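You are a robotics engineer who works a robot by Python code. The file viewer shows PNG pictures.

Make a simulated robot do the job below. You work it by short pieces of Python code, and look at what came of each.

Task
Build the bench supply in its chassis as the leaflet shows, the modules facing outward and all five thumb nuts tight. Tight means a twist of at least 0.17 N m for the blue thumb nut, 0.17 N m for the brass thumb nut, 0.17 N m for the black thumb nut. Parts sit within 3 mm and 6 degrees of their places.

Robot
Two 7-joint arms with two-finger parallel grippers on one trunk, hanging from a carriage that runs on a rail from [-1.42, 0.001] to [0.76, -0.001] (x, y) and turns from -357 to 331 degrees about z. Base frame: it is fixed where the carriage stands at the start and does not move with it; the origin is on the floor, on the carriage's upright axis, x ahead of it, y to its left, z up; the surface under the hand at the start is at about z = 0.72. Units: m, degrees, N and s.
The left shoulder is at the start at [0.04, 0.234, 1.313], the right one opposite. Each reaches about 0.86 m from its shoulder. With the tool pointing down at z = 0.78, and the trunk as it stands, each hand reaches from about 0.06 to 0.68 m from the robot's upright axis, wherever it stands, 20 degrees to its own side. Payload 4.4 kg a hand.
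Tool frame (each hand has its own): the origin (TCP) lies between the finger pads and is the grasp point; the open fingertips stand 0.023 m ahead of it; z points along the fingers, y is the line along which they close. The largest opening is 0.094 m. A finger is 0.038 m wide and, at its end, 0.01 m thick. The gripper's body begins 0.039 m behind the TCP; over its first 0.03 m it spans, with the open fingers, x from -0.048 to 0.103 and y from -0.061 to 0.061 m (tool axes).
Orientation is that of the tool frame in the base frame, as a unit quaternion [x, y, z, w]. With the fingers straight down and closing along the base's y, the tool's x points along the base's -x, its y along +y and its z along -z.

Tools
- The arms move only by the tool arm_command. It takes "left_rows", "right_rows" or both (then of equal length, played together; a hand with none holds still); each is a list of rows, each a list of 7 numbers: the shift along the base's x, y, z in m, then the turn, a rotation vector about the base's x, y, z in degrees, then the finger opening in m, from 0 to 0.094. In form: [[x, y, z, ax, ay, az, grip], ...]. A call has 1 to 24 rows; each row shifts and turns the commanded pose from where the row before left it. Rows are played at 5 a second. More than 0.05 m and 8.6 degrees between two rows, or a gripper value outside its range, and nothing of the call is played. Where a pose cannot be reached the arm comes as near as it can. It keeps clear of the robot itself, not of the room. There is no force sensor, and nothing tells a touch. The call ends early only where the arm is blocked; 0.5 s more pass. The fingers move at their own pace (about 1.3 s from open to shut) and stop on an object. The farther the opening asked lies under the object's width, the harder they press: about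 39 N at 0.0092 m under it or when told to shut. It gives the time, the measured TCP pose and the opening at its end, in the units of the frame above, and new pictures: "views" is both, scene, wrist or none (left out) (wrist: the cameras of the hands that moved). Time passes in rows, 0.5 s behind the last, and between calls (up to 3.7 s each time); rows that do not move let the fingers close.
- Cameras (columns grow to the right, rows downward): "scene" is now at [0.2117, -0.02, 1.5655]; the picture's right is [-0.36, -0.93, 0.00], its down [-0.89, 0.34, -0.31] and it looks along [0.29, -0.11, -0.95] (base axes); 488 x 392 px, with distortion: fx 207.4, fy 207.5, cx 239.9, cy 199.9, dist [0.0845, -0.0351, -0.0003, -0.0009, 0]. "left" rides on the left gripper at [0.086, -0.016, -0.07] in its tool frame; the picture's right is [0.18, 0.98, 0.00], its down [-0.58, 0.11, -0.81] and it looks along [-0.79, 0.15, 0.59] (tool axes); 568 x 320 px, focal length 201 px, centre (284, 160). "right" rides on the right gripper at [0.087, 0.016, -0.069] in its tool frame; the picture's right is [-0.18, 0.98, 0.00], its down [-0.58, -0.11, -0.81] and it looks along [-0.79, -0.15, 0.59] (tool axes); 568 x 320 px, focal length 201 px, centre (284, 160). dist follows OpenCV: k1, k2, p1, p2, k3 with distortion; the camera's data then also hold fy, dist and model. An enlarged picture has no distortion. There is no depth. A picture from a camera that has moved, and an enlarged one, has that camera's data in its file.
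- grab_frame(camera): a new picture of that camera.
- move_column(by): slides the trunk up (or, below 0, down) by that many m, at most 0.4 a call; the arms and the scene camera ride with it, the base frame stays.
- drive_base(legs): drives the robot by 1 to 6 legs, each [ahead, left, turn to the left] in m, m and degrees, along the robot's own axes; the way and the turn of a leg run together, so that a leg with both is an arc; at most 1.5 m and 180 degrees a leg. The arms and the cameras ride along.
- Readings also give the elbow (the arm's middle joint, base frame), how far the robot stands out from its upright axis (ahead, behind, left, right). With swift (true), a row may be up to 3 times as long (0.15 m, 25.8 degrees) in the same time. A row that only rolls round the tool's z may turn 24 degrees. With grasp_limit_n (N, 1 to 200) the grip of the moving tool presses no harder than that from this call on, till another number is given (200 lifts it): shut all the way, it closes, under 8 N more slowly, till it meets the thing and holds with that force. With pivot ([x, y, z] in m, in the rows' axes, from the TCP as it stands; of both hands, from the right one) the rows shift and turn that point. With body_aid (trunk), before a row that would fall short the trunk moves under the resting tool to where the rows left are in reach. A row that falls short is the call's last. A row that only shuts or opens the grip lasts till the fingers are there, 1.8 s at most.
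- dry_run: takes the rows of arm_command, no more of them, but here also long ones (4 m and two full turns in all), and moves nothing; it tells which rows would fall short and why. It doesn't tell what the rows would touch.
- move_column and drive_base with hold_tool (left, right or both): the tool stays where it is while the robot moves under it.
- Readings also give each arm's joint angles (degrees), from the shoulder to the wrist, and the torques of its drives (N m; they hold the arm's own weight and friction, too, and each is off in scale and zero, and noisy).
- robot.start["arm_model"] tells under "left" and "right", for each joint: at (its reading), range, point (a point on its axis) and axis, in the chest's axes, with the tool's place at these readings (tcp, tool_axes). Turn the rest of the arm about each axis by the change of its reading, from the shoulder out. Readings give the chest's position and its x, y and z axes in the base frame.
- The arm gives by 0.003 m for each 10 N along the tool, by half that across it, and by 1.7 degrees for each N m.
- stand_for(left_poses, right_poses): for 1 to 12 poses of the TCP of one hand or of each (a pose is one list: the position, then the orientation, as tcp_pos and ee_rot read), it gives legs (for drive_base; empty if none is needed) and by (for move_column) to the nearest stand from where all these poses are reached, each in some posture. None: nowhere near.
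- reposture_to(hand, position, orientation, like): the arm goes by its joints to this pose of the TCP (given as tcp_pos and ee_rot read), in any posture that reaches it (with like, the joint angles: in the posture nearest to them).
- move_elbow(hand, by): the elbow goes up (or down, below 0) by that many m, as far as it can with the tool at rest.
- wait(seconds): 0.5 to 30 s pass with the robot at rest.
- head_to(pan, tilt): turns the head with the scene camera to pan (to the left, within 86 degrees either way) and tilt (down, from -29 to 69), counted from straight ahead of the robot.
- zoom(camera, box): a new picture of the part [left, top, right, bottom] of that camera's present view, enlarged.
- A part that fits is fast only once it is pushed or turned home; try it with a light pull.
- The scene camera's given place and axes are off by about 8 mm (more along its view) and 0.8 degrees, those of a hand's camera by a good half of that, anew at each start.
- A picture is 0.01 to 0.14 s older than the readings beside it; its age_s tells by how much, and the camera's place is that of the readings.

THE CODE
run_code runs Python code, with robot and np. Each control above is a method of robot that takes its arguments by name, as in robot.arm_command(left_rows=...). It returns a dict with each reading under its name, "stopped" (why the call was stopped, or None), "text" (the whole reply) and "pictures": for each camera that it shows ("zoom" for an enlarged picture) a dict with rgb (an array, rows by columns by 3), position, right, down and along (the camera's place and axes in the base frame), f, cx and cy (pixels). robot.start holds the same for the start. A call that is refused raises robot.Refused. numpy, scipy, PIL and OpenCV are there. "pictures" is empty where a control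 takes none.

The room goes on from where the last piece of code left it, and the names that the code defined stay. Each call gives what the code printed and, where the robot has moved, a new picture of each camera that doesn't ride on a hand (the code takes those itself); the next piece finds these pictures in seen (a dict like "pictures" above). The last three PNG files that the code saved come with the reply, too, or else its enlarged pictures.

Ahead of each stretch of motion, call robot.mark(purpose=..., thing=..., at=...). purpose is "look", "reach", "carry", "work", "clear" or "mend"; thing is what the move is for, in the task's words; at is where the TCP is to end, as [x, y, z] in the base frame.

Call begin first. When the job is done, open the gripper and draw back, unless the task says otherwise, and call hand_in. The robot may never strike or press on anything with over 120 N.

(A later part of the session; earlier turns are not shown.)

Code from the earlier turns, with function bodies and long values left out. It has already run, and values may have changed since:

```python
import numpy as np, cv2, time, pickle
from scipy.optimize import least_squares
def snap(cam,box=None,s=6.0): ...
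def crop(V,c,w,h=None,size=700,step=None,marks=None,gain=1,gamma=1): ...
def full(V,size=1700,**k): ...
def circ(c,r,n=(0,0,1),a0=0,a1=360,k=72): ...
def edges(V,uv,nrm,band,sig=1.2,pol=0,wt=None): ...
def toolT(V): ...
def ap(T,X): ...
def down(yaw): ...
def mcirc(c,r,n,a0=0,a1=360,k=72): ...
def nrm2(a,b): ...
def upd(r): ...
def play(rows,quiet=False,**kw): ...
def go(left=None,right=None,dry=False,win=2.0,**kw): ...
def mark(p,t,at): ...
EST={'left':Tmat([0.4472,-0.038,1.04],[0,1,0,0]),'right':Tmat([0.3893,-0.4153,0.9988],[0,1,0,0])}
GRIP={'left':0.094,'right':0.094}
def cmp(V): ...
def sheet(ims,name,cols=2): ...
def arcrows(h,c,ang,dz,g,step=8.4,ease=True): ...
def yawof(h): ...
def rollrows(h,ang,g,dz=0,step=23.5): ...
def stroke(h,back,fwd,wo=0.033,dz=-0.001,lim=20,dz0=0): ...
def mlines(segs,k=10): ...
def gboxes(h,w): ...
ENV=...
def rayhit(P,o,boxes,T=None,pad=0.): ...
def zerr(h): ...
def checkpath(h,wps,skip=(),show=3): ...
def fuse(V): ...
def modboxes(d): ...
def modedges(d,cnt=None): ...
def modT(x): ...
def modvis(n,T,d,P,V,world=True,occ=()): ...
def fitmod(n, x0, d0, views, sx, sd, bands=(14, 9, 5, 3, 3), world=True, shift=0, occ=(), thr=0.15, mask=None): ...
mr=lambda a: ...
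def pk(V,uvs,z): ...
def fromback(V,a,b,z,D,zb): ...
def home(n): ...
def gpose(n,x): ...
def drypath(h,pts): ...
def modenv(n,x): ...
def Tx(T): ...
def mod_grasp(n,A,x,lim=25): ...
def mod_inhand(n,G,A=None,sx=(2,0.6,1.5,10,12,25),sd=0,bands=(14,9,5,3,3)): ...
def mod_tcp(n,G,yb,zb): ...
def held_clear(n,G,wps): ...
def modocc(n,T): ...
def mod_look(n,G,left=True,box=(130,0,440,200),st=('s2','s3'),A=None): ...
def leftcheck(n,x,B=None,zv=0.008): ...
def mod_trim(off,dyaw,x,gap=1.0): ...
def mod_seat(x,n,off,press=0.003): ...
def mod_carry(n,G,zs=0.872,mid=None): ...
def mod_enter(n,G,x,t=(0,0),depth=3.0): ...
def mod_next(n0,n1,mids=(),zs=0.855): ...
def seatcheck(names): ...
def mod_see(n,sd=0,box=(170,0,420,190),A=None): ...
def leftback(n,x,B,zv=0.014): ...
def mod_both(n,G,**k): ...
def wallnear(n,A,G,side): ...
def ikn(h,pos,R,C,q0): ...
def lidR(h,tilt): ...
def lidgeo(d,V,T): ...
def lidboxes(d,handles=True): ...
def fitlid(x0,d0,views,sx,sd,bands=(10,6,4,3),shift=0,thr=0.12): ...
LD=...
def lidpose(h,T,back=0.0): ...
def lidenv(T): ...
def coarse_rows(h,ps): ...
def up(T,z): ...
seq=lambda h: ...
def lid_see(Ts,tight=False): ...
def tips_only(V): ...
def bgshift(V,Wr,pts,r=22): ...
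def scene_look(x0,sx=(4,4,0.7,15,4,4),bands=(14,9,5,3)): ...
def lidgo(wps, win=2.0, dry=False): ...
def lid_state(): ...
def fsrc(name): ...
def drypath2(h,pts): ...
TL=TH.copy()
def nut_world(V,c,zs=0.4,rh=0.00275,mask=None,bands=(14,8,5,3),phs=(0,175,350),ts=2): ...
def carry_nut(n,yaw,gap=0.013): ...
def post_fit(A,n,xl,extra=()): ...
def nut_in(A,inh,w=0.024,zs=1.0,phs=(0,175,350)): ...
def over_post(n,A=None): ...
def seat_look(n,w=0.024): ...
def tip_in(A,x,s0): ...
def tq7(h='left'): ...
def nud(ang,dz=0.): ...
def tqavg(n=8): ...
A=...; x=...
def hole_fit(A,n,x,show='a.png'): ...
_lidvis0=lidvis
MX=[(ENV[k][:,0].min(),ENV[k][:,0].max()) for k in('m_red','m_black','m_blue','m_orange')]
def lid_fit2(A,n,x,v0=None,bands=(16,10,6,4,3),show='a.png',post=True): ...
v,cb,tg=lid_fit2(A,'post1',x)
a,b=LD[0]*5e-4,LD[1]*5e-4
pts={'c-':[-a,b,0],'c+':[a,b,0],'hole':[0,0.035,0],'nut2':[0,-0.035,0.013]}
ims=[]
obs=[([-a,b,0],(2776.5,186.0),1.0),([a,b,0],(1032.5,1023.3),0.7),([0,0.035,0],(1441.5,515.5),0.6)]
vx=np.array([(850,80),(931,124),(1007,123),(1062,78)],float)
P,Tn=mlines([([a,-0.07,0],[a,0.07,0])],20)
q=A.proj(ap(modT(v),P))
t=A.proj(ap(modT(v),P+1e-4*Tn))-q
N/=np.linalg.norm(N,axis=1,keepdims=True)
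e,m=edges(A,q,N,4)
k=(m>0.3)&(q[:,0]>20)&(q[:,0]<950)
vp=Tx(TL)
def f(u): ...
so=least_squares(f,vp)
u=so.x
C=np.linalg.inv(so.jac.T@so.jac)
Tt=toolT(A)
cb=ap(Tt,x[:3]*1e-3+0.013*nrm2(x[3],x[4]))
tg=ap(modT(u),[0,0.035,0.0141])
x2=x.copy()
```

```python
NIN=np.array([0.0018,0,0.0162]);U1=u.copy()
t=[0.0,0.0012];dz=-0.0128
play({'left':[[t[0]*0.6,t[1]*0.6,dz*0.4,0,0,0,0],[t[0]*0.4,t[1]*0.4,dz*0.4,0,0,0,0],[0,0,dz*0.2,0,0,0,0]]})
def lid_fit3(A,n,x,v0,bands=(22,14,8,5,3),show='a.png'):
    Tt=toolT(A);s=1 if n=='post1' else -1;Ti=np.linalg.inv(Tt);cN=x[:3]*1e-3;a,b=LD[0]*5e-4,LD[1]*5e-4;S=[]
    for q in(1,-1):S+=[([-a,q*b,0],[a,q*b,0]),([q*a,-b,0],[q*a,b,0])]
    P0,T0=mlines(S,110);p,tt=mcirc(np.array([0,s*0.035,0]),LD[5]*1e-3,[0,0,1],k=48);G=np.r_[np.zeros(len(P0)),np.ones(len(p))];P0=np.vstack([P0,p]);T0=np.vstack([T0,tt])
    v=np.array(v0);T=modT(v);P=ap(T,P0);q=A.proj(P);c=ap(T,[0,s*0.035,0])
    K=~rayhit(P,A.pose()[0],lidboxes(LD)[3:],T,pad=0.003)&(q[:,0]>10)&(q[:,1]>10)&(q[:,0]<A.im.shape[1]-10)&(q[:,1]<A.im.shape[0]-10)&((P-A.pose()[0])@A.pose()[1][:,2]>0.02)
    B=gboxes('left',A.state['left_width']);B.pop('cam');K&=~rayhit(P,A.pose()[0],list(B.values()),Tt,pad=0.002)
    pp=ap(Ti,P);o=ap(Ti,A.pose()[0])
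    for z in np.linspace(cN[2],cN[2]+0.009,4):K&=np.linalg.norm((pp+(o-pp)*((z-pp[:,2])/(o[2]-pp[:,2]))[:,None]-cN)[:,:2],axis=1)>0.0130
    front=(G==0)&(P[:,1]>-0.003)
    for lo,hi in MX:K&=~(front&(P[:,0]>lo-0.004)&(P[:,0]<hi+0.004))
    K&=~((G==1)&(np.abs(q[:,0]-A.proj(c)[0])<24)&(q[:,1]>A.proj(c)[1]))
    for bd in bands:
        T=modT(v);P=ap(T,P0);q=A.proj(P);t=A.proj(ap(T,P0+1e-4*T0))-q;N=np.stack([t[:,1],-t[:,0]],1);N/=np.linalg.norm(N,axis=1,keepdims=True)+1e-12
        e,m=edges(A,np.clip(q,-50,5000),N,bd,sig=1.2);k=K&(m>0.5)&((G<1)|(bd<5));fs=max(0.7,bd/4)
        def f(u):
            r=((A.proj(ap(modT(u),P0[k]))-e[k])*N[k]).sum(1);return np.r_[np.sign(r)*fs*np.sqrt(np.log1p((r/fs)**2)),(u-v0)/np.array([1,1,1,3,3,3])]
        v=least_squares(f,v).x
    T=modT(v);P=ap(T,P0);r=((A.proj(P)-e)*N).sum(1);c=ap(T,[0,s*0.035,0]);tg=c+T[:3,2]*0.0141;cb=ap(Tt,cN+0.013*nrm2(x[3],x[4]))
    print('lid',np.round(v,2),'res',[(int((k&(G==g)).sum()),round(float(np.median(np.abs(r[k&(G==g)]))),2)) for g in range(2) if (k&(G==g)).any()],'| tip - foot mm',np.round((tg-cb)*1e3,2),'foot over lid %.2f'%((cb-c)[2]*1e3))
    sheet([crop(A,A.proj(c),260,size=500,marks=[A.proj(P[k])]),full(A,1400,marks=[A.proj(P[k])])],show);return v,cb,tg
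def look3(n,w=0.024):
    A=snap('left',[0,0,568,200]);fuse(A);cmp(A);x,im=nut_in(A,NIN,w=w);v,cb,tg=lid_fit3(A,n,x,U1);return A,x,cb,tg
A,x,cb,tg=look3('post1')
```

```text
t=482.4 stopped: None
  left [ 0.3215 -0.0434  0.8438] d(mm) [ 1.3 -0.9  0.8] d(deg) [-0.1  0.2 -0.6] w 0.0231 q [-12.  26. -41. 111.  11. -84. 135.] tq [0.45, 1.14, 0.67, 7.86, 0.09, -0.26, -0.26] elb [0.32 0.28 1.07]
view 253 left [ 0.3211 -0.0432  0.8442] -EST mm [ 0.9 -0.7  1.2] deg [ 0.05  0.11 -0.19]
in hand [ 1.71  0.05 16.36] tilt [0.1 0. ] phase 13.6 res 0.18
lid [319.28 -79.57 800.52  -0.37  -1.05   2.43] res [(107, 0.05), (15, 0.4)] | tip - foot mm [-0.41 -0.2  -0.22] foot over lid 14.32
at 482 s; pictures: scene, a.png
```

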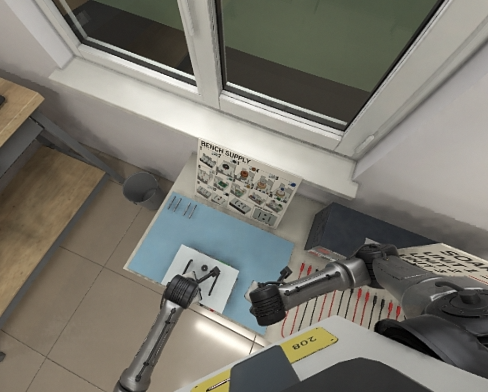

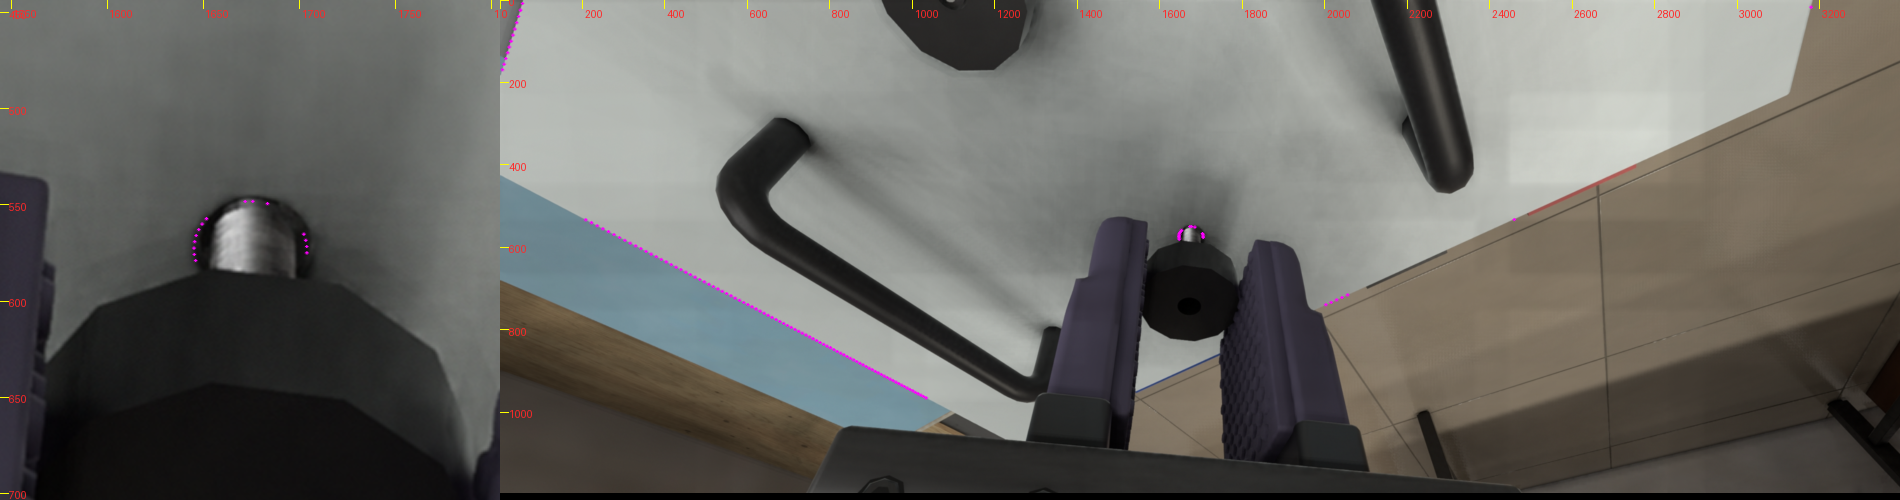

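```python
z0=zerr('left')
play({'left':[[-0.0001,0,-0.0015,0,0,0,0],[0,0,-0.0025,0,0,0,0],[0,0,-0.0025,0,0,0,0]]});print(z0,zerr('left'))
A,x,cb,tg=look3('post1')
```

```text
t=483.4 stopped: None
  left [ 0.3213 -0.0435  0.8371] d(mm) [ 1.2 -1.   0.6] d(deg) [-0.   0.1 -0.6] w 0.0231 q [-12.  26. -41. 110.  11. -83. 135.] tq [0.2, 1.88, 1.32, 7.84, -0.08, -0.15, -0.28] elb [0.32 0.27 1.07]
0.8238955556446603 0.6238955556444603
view 254 left [ 0.3208 -0.0428  0.8373] -EST mm [ 0.7 -0.3  0.9] deg [ 0.04  0.08 -0.16]
in hand [ 1.72  0.09 16.34] tilt [ 0.1 -0. ] phase 13.5 res 0.21
lid [318.9  -78.84 800.01   1.72  -0.47   0.55] res [(82, 0.04)] | tip - foot mm [-0.58  0.07  6.1 ] foot over lid 8.00
at 483 s; pictures: scene, a.png
```

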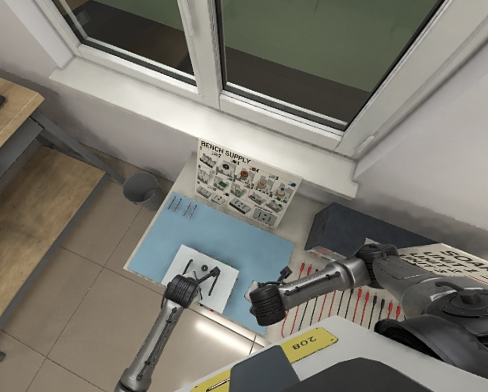

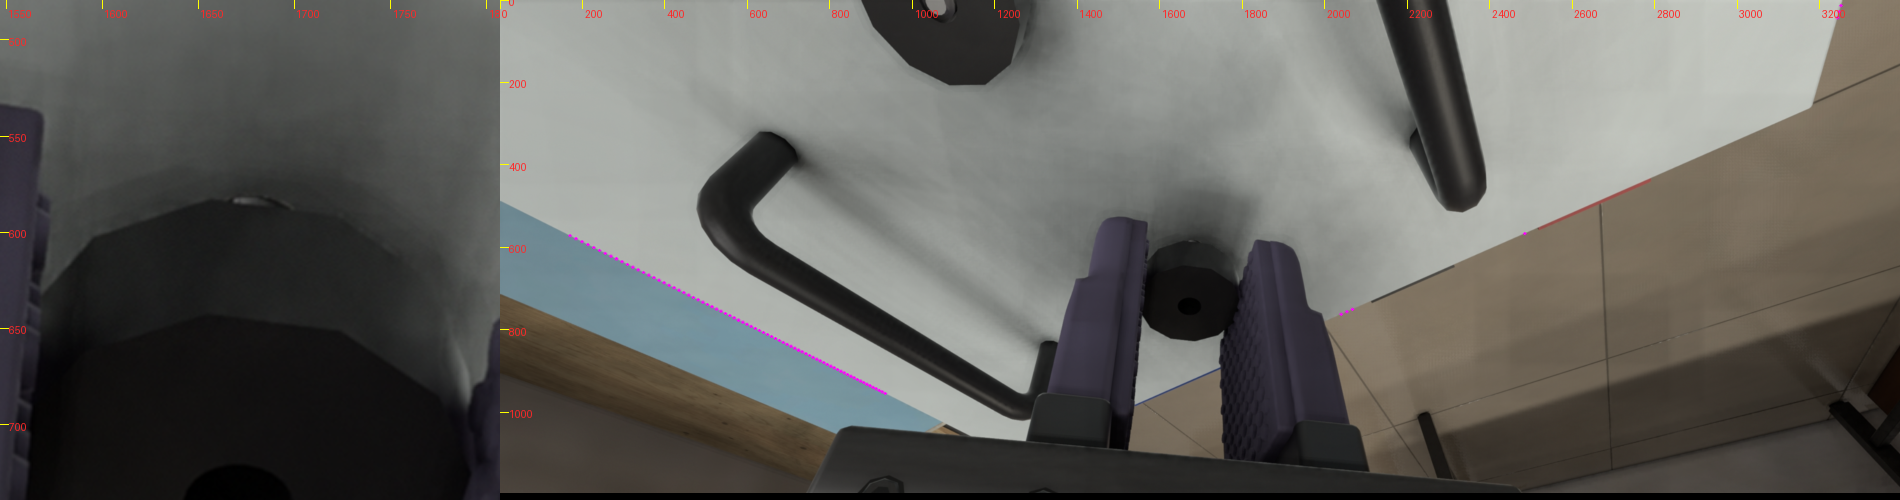

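```python
z0=zerr('left')
play({'left':[[-0.0002,0,-0.003,0,0,0,0],[0,0,-0.0018,0,0,0,0],[0,0,-0.0008,0,0,0,0]]});print(z0,zerr('left'))
A=snap('left',[228,70,328,160]);x,im=nut_in(A,NIN);v,im2=tip_in(A,x,-2.2)
cN=ap(EST['left'],[0.0014,0,0.016]);print(cN)
if abs(v[0]+2.2)<0.7:
    mark('work','black thumb nut',[0.3192,-0.0459,0.829])
    try: play({'left':arcrows('left',cN,-330,-0.0009,0.0,step=23.0)})
    except robot.Refused as e:
        print('refused',e);play({'left':arcrows('left',cN,-330,-0.0009,0.0,step=8.4)})
    print(yawof('left'),zerr('left'))
    A=snap('left',[228,70,328,160]);x,im3=nut_in(A,NIN);v,im4=tip_in(A,x,-1.4);sheet([im,im2,im3,im4],'a.png',2)
else: sheet([im,im2],'a.png',2)
```

```text
t=484.2 stopped: None
  left [ 0.321  -0.0442  0.8339] d(mm) [ 1.1 -1.7  3. ] d(deg) [-0.1  0.2 -0.6] w 0.023 q [-12.  26. -41. 109.  11. -82. 135.] tq [-0.33, 1.44, 0.78, 6.43, -0.13, -0.3, -0.17] elb [0.32 0.27 1.07]
0.6238955556444603 3.023895555644529
in hand [ 2.5  -0.   16.41] tilt [0.1 0.2] phase 9.2 res 0.23
  tip over nut top [-2.18 -0.01 -0.  ] res 0.15 12
  tip over nut top [-2.18 -0.01 -0.  ] res 0.14 12
  tip over nut top [-2.18 -0.01 -0.  ] res 0.15 12
[ 0.3189 -0.0434  0.8149]
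t=487.8 stopped: None
  left [ 0.3207 -0.0427  0.8322] d(mm) [ 1.5 -0.6  2.2] d(deg) [ 0.1  0.1 -0.4] w 0.0222 q [  50.   33. -126.  109.   29.  -59. -134.] tq [9.11, 3.79, 2.17, 2.66, 0.08, -0.87, -0.38] elb [0.55 0.1  1.18]
75.00000000000021 2.22389555564384
in hand [ 2.51  0.07 16.27] tilt [0.3 0.1] phase 8.3 res 0.3
  tip over nut top [-1.39 -0.01  0.  ] res 0.22 18
  tip over nut top [-1.39 -0.01  0.  ] res 0.22 18
  tip over nut top [-1.39 -0.01  0.  ] res 0.22 18
at 488 s; pictures: scene, a.png
```

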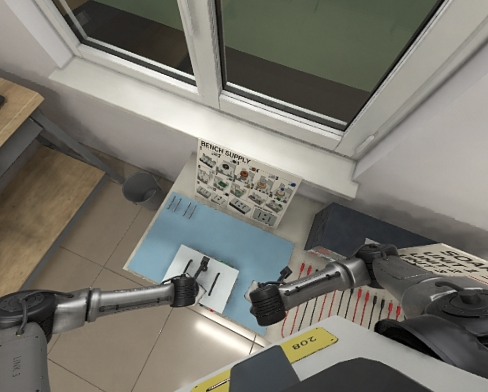

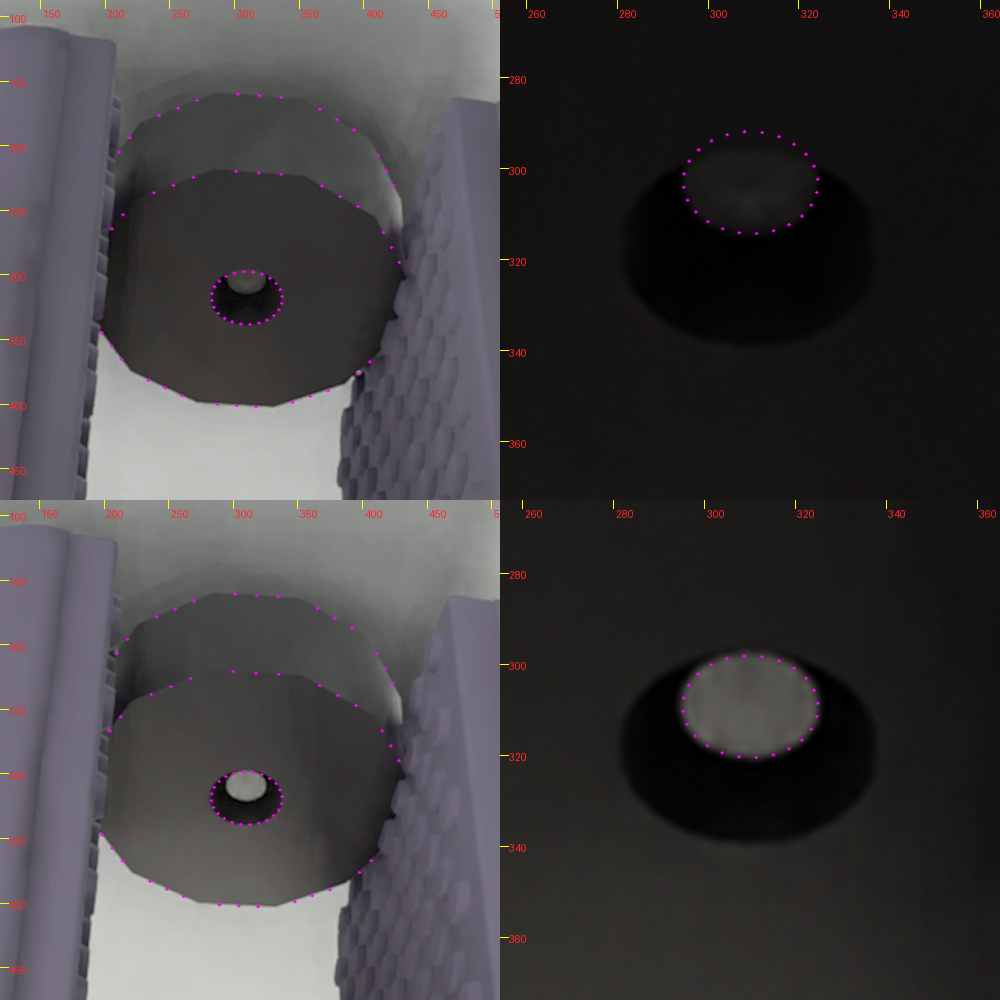

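```python
sh=EST['left'][:3,0]*0.0020
rows=[[0,0,0,0,0,0,0.034]]+rollrows('left',336.5,0.034,dz=0.0005)
for r in rows[1:4]:r[0]+=sh[0]/3;r[1]+=sh[1]/3
play({'left':rows})
A=snap('left',[228,70,328,160]);x,im=nut_in(A,[0.0005,0,0.0155],w=0.034)
if abs(x[0]-0.4)<1.0 and abs(x[1])<1.0:
    stroke('left',0,330,dz=-0.0006,lim=20);print(yawof('left'),zerr('left'))
    NIN=np.array([0.0005,0,x[2]*1e-3]);A=snap('left',[228,70,328,160]);x,im3=nut_in(A,NIN);v,im4=tip_in(A,x,-0.65);sheet([im,im3,im4],'a.png',3)
else: im.save('a.png')
```

```text
t=492.5 stopped: None
  left [ 0.3204 -0.0433  0.8309] d(mm) [1.7 0.7 0.4] d(deg) [ 0.1  0.2 -0.2] w 0.0344 q [-24.   6. -19. 108.  -2. -84. 116.] tq [-1.05, -2.14, -1.46, 7.28, 0.15, -0.39, -0.48] elb [0.19 0.25 1.06]
in hand [ 1.19 -1.15 14.66] tilt [ 0.2 -0. ] phase 15.4 res 0.21
at 492 s; pictures: scene, a.png
```

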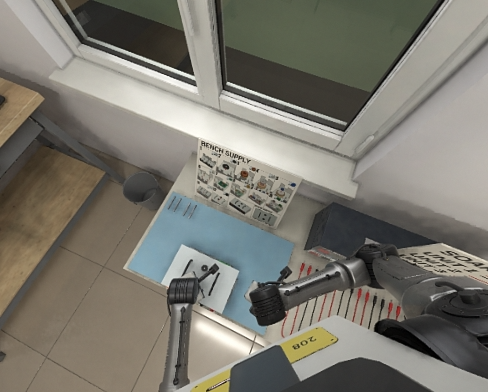

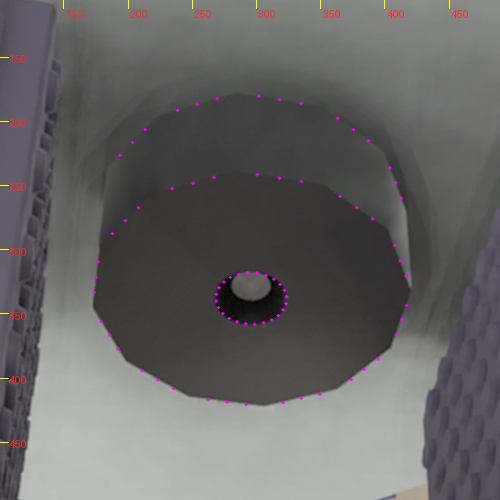

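```python
play({'left':[[0.0001,-0.0006,0.0003,0,0,0,0.0]]+rollrows('left',-330,0.0,dz=-0.0006)},grasp_limit_n=20);print(yawof('left'),zerr('left'))
NIN=np.array([0.0005,0,0.015]);A=snap('left',[228,70,328,160]);x,im3=nut_in(A,NIN);v,im4=tip_in(A,x,-0.65)
ims=[im3,im4]
if abs(v[0]+0.66)<0.25 and abs(x[0])<1.8:
    for i in range(2):
        stroke('left',300,300,wo=0.034,dz=-0.0006,lim=20,dz0=0.0003);print(yawof('left'),zerr('left'))
    A=snap('left',[228,70,328,160]);x,im3=nut_in(A,NIN);v,im4=tip_in(A,x,0.65);ims+=[im3,im4]
sheet(ims,'a.png',2)
```

```text
t=496.9 stopped: None
  left [ 0.3211 -0.0441  0.8298] d(mm) [ 2.3  0.5 -0.4] d(deg) [-0.2 -0.1 -0.4] w 0.0242 q [  48.   33. -124.  108.   29.  -60. -129.] tq [11.51, 1.64, 3.36, 5.5, 0.06, -0.43, -0.35] elb [0.55 0.1  1.18]
81.50000000000021 -0.3761044443555406
in hand [ 0.33  0.04 15.51] tilt [0.1 0.1] phase 15.1 res 0.25
  tip over nut top [-0.65 -0.    0.  ] res 0.39 24
  tip over nut top [-0.65 -0.    0.  ] res 0.39 24
  tip over nut top [-0.65 -0.    0.  ] res 0.39 24
t=504.8 stopped: None
  left [ 0.3214 -0.0448  0.8298] d(mm) [ 2.6 -0.2 -0.1] d(deg) [-0.1 -0.1 -0.3] w 0.0223 q [  48.   33. -123.  108.   29.  -60. -129.] tq [8.02, 1.0, 2.07, 6.04, -0.02, -0.16, -0.38] elb [0.54 0.1  1.18]
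81.5000000000002 -0.07610444435579566
t=513.0 stopped: None
  left [ 0.3197 -0.0442  0.8299] d(mm) [0.9 0.4 0.3] d(deg) [ 0.3  0.2 -0.4] w 0.0238 q [  48.   34. -123.  108.   29.  -60. -130.] tq [10.94, 1.76, 2.75, 4.89, -0.03, -0.4, -0.23] elb [0.54 0.11 1.18]
81.50000000000021 0.32389555564393824
in hand [ 6.77 -0.79  8.47] tilt [ 1.4 -7.5] phase 13.1 res 0.61
  tip over nut top [-0.12  0.1   0.  ] res 0.36 9
  tip over nut top [-0.39 -0.28 -0.  ] res 0.94 13
  tip over nut top [ 1.62  0.05 -0.  ] res 0.5 17
at 513 s; pictures: scene, a.png
```

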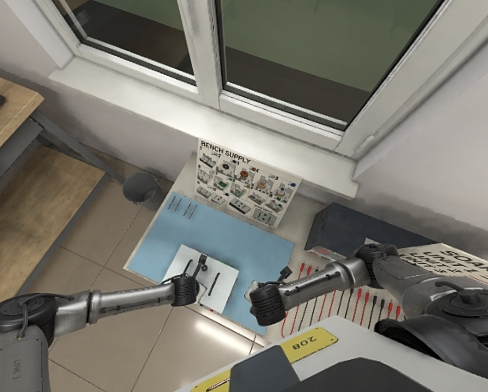

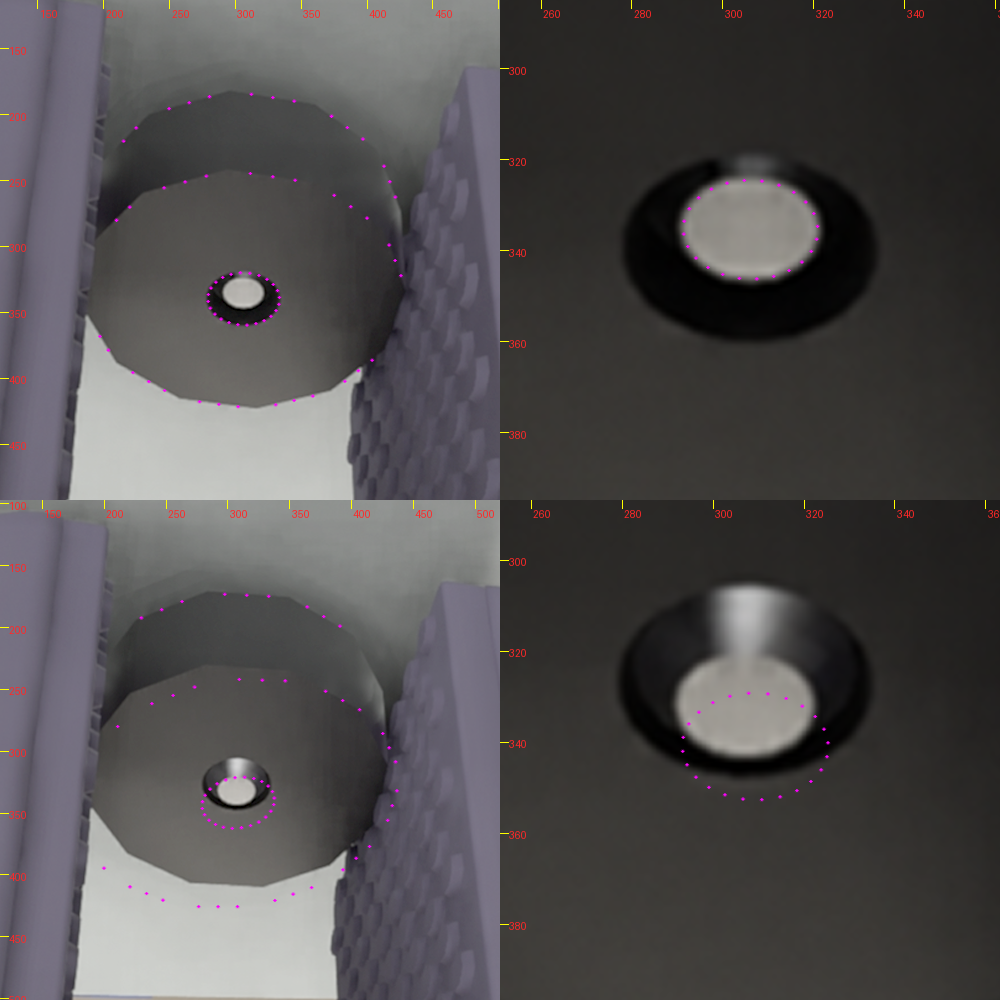

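```python
x,im3=nut_in(A,[0.0012,0,0.016]);v,im4=tip_in(A,x,0.65);sheet([im3,im4],'a.png',2)
print(EST['left'][:3,3])
```

```text
in hand [ 0.84  0.07 16.82] tilt [ 0.3 -0.1] phase 9.3 res 0.18
  tip over nut top [ 0.71 -0.01  0.  ] res 0.29 22
  tip over nut top [ 0.71 -0.01  0.  ] res 0.29 22
  tip over nut top [ 0.71 -0.01  0.  ] res 0.29 22
[ 0.3188 -0.0446  0.8296]
at 513 s; pictures: a.png
```

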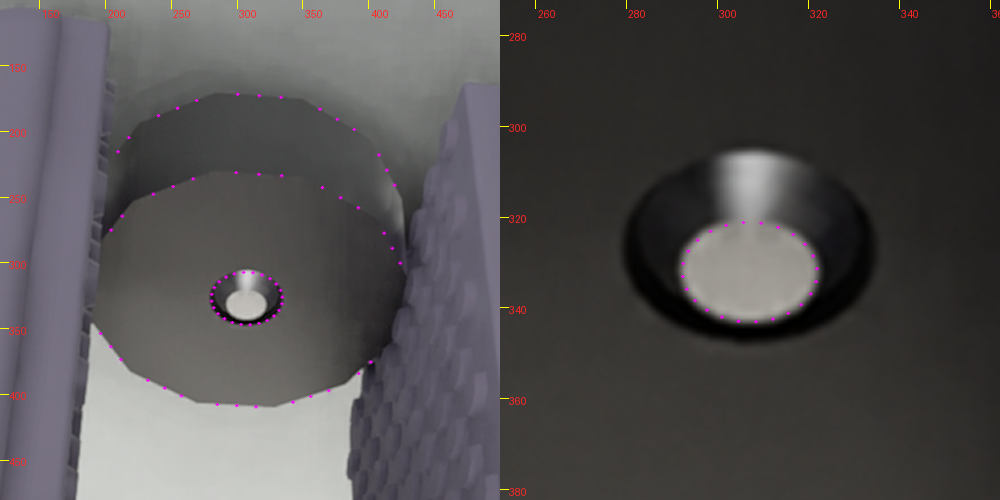

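```python
play({'left':[[0,0,0,0,0,0,0.034]]+rollrows('left',276,0.034,dz=-0.001)},quiet=True)
A=snap('left',[228,70,328,160]);x,im=nut_in(A,[0.0006,0,0.0158],w=0.034);print('free torque',tq7())
stroke('left',0,170,dz=-0.0003,lim=35)
for a in(20,15,12,12,12):
    if tq7()<-0.47:break
    nud(a)
A=snap('left',[228,70,328,160]);x,im3=nut_in(A,[0.0008,0,0.016]);v,im4=tip_in(A,x,1.1);sheet([im,im3,im4],'a.png',3)
```

```text
in hand [ 1.24 -0.07 15.93] tilt [ 0.  -0.2] phase 15.7 res 0.14
free torque -0.31
t=519.7 stopped: None
  left [ 0.3198 -0.0454  0.8286] d(mm) [ 1.  -0.8  0.3] d(deg) [ 0.1  0.  -0.2] w 0.0229 q [ 23.  39. -90. 108.  25. -71. -46.] tq [6.42, 3.4, 2.33, 5.33, 0.14, -0.4, -0.31] elb [0.49 0.2  1.13]
yaw 167 j7 -62 tq -0.40 lag -0.02 w 0.0229 zerr 0.2
yaw 152 j7 -74 tq -0.41 lag 0.07 w 0.0229 zerr 0.2
yaw 140 j7 -83 tq -0.65 lag 0.35 w 0.0229 zerr 0.2
in hand [ 0.55  0.01 15.9 ] tilt [0.2 0.3] phase 16.7 res 0.18
  tip over nut top [ 1.11 -0.01  0.  ] res 0.13 23
  tip over nut top [ 1.11 -0.01  0.  ] res 0.13 23
  tip over nut top [ 1.11 -0.01  0.  ] res 0.13 23
at 522 s; pictures: scene, a.png
```

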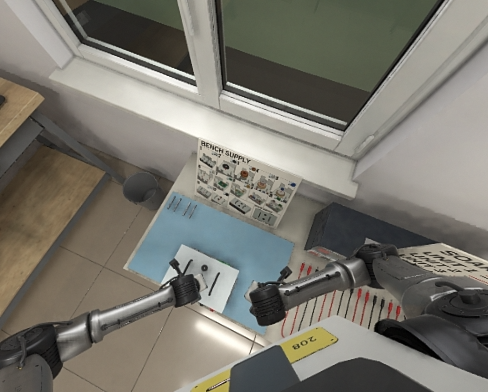

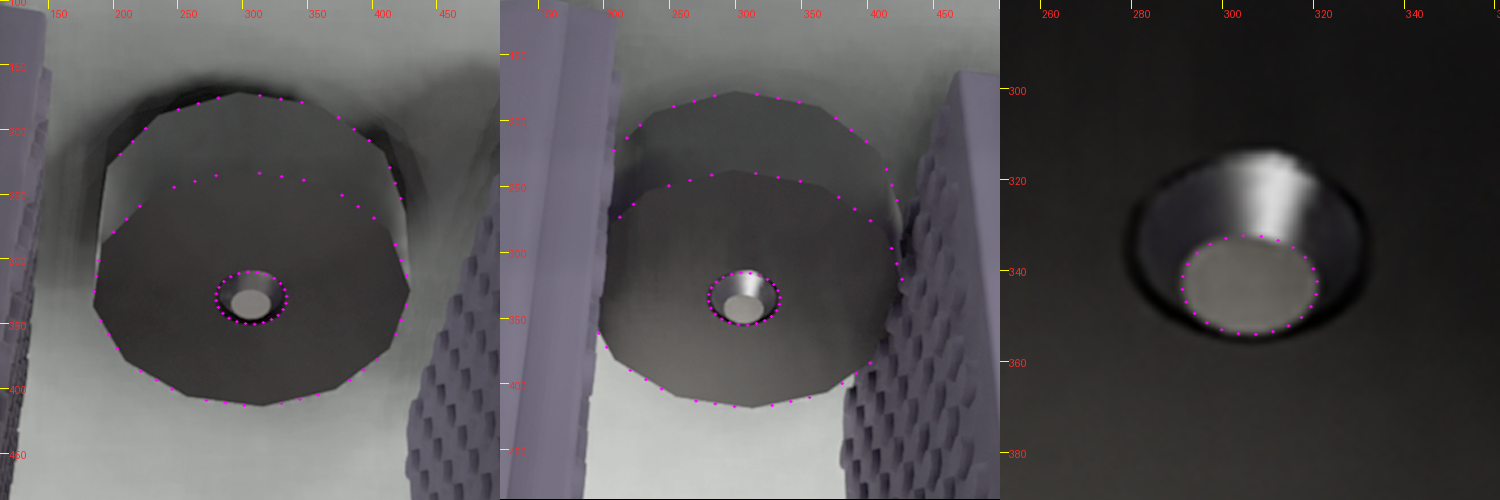

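```python
ENV['bn1']=np.vstack([circ(np.array([0.3192,-0.0452,z]),r,[0,0,1],k=24) for z in(0.804,0.8085,0.8128) for r in(0.004,0.008,0.0125)])
p=EST['left'][:3,3].copy();g0=GRIP['left'];GRIP['left']=0.04
W=[(p+[0,0,0.03],None,0.04,0.5),(p+[0.012,0.025,0.075],down(-195),0.05,0.8),([0.40,0.11,0.93],down(-125),0.06,0.8)]
c=checkpath('left',W);go(left=W,dry=True);GRIP['left']=g0
if c>2.5:
    mark('clear','black thumb nut',[0.40,0.11,0.93])
    play({'left':[[0,0,0,0,0,0,0.04]]},quiet=True);print('torque after letting go',tq7())
    go(left=W)
    A=snap('left',[0,0,568,215]);full(A,1900).save('a.png')
    S=snap('scene',[100,170,330,345]);full(S,1400).save('b.png')
    B=snap('right',[0,0,568,215]);full(B,1900).save('c.png')
```

```text
rows 15 clearance [(7.4, 'bn1', 'tip+1', 0), (8.1, 'lid', 'tip-1', 0), (11.2, 'front', 'tip-1', 0)]
15 rows; every row is in reach
torque after letting go -0.29
t=525.9 stopped: None
  left [0.4034 0.1099 0.9313] d(mm) [ 3.4 -0.1  1.3] d(deg) [-0.2  0.  -0.1] w 0.0596 q [ 14.  72. -82. 130.  26. -61.  -6.] tq [1.42, 11.65, 1.92, 6.4, 0.06, -0.28, -0.34] elb [0.52 0.35 1.28]
at 526 s; pictures: scene, a.png, b.png, c.png
```

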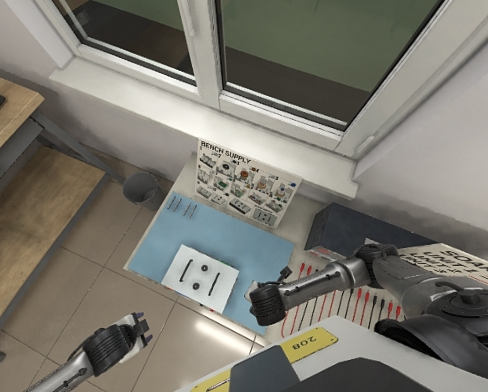

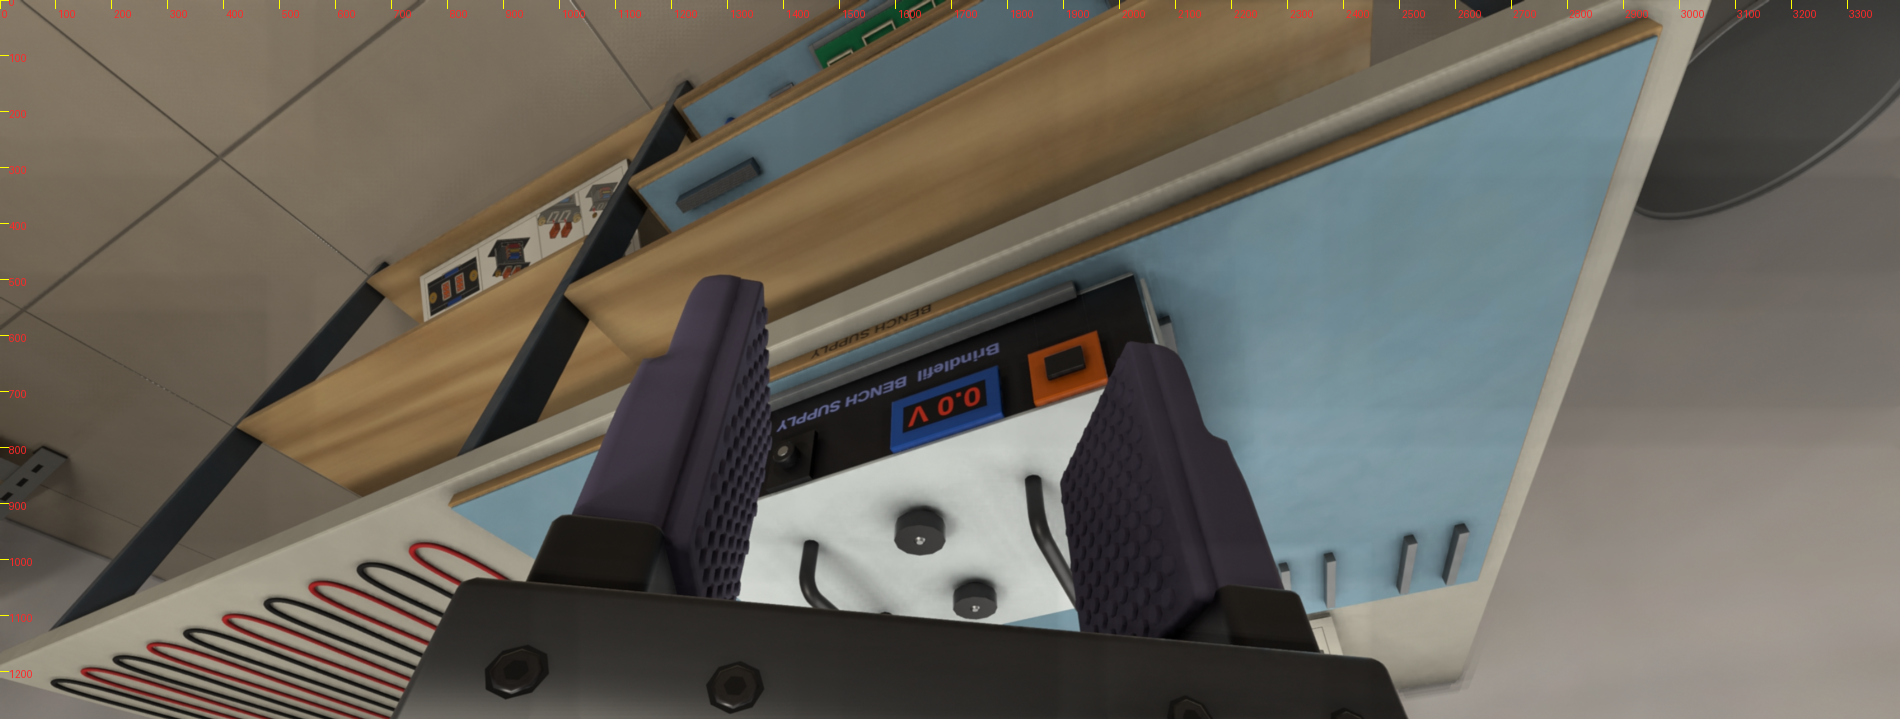

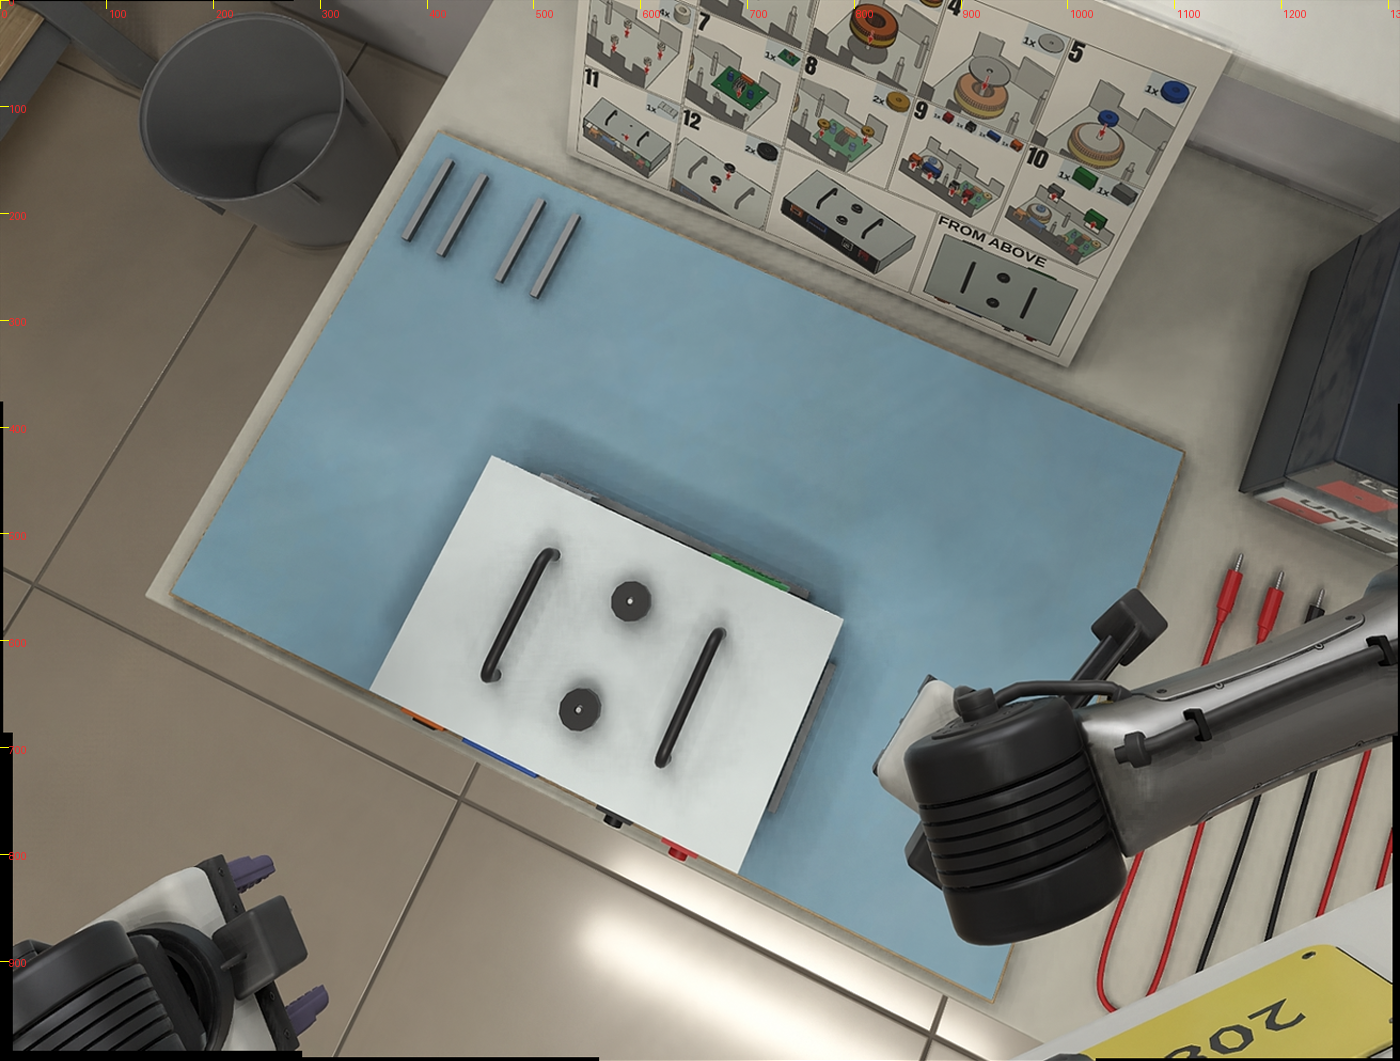

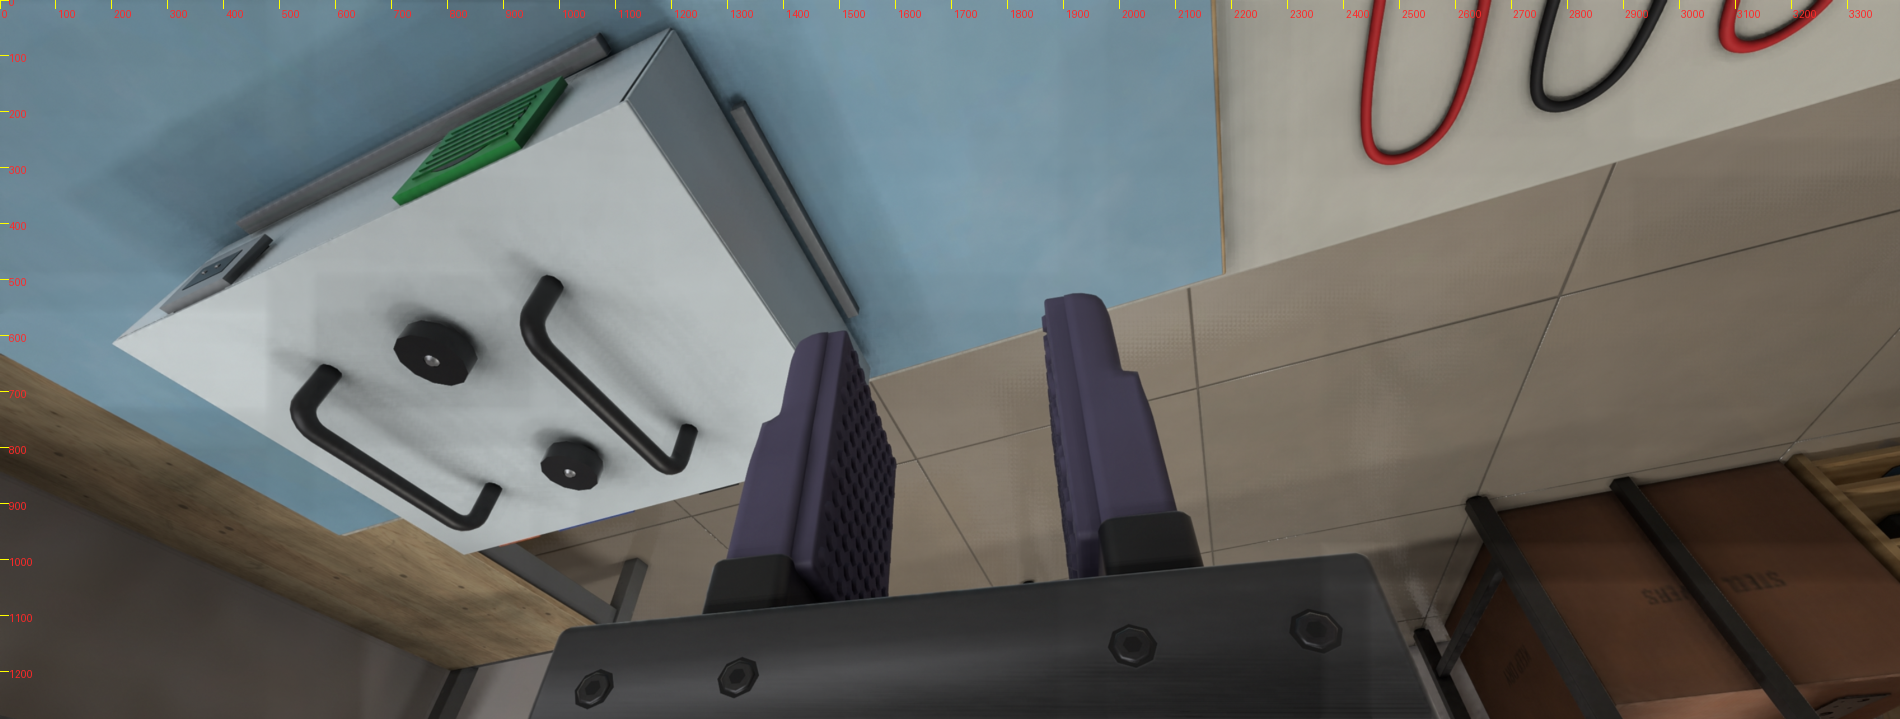

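Request:
hand_in()

```text
Handed in.
```

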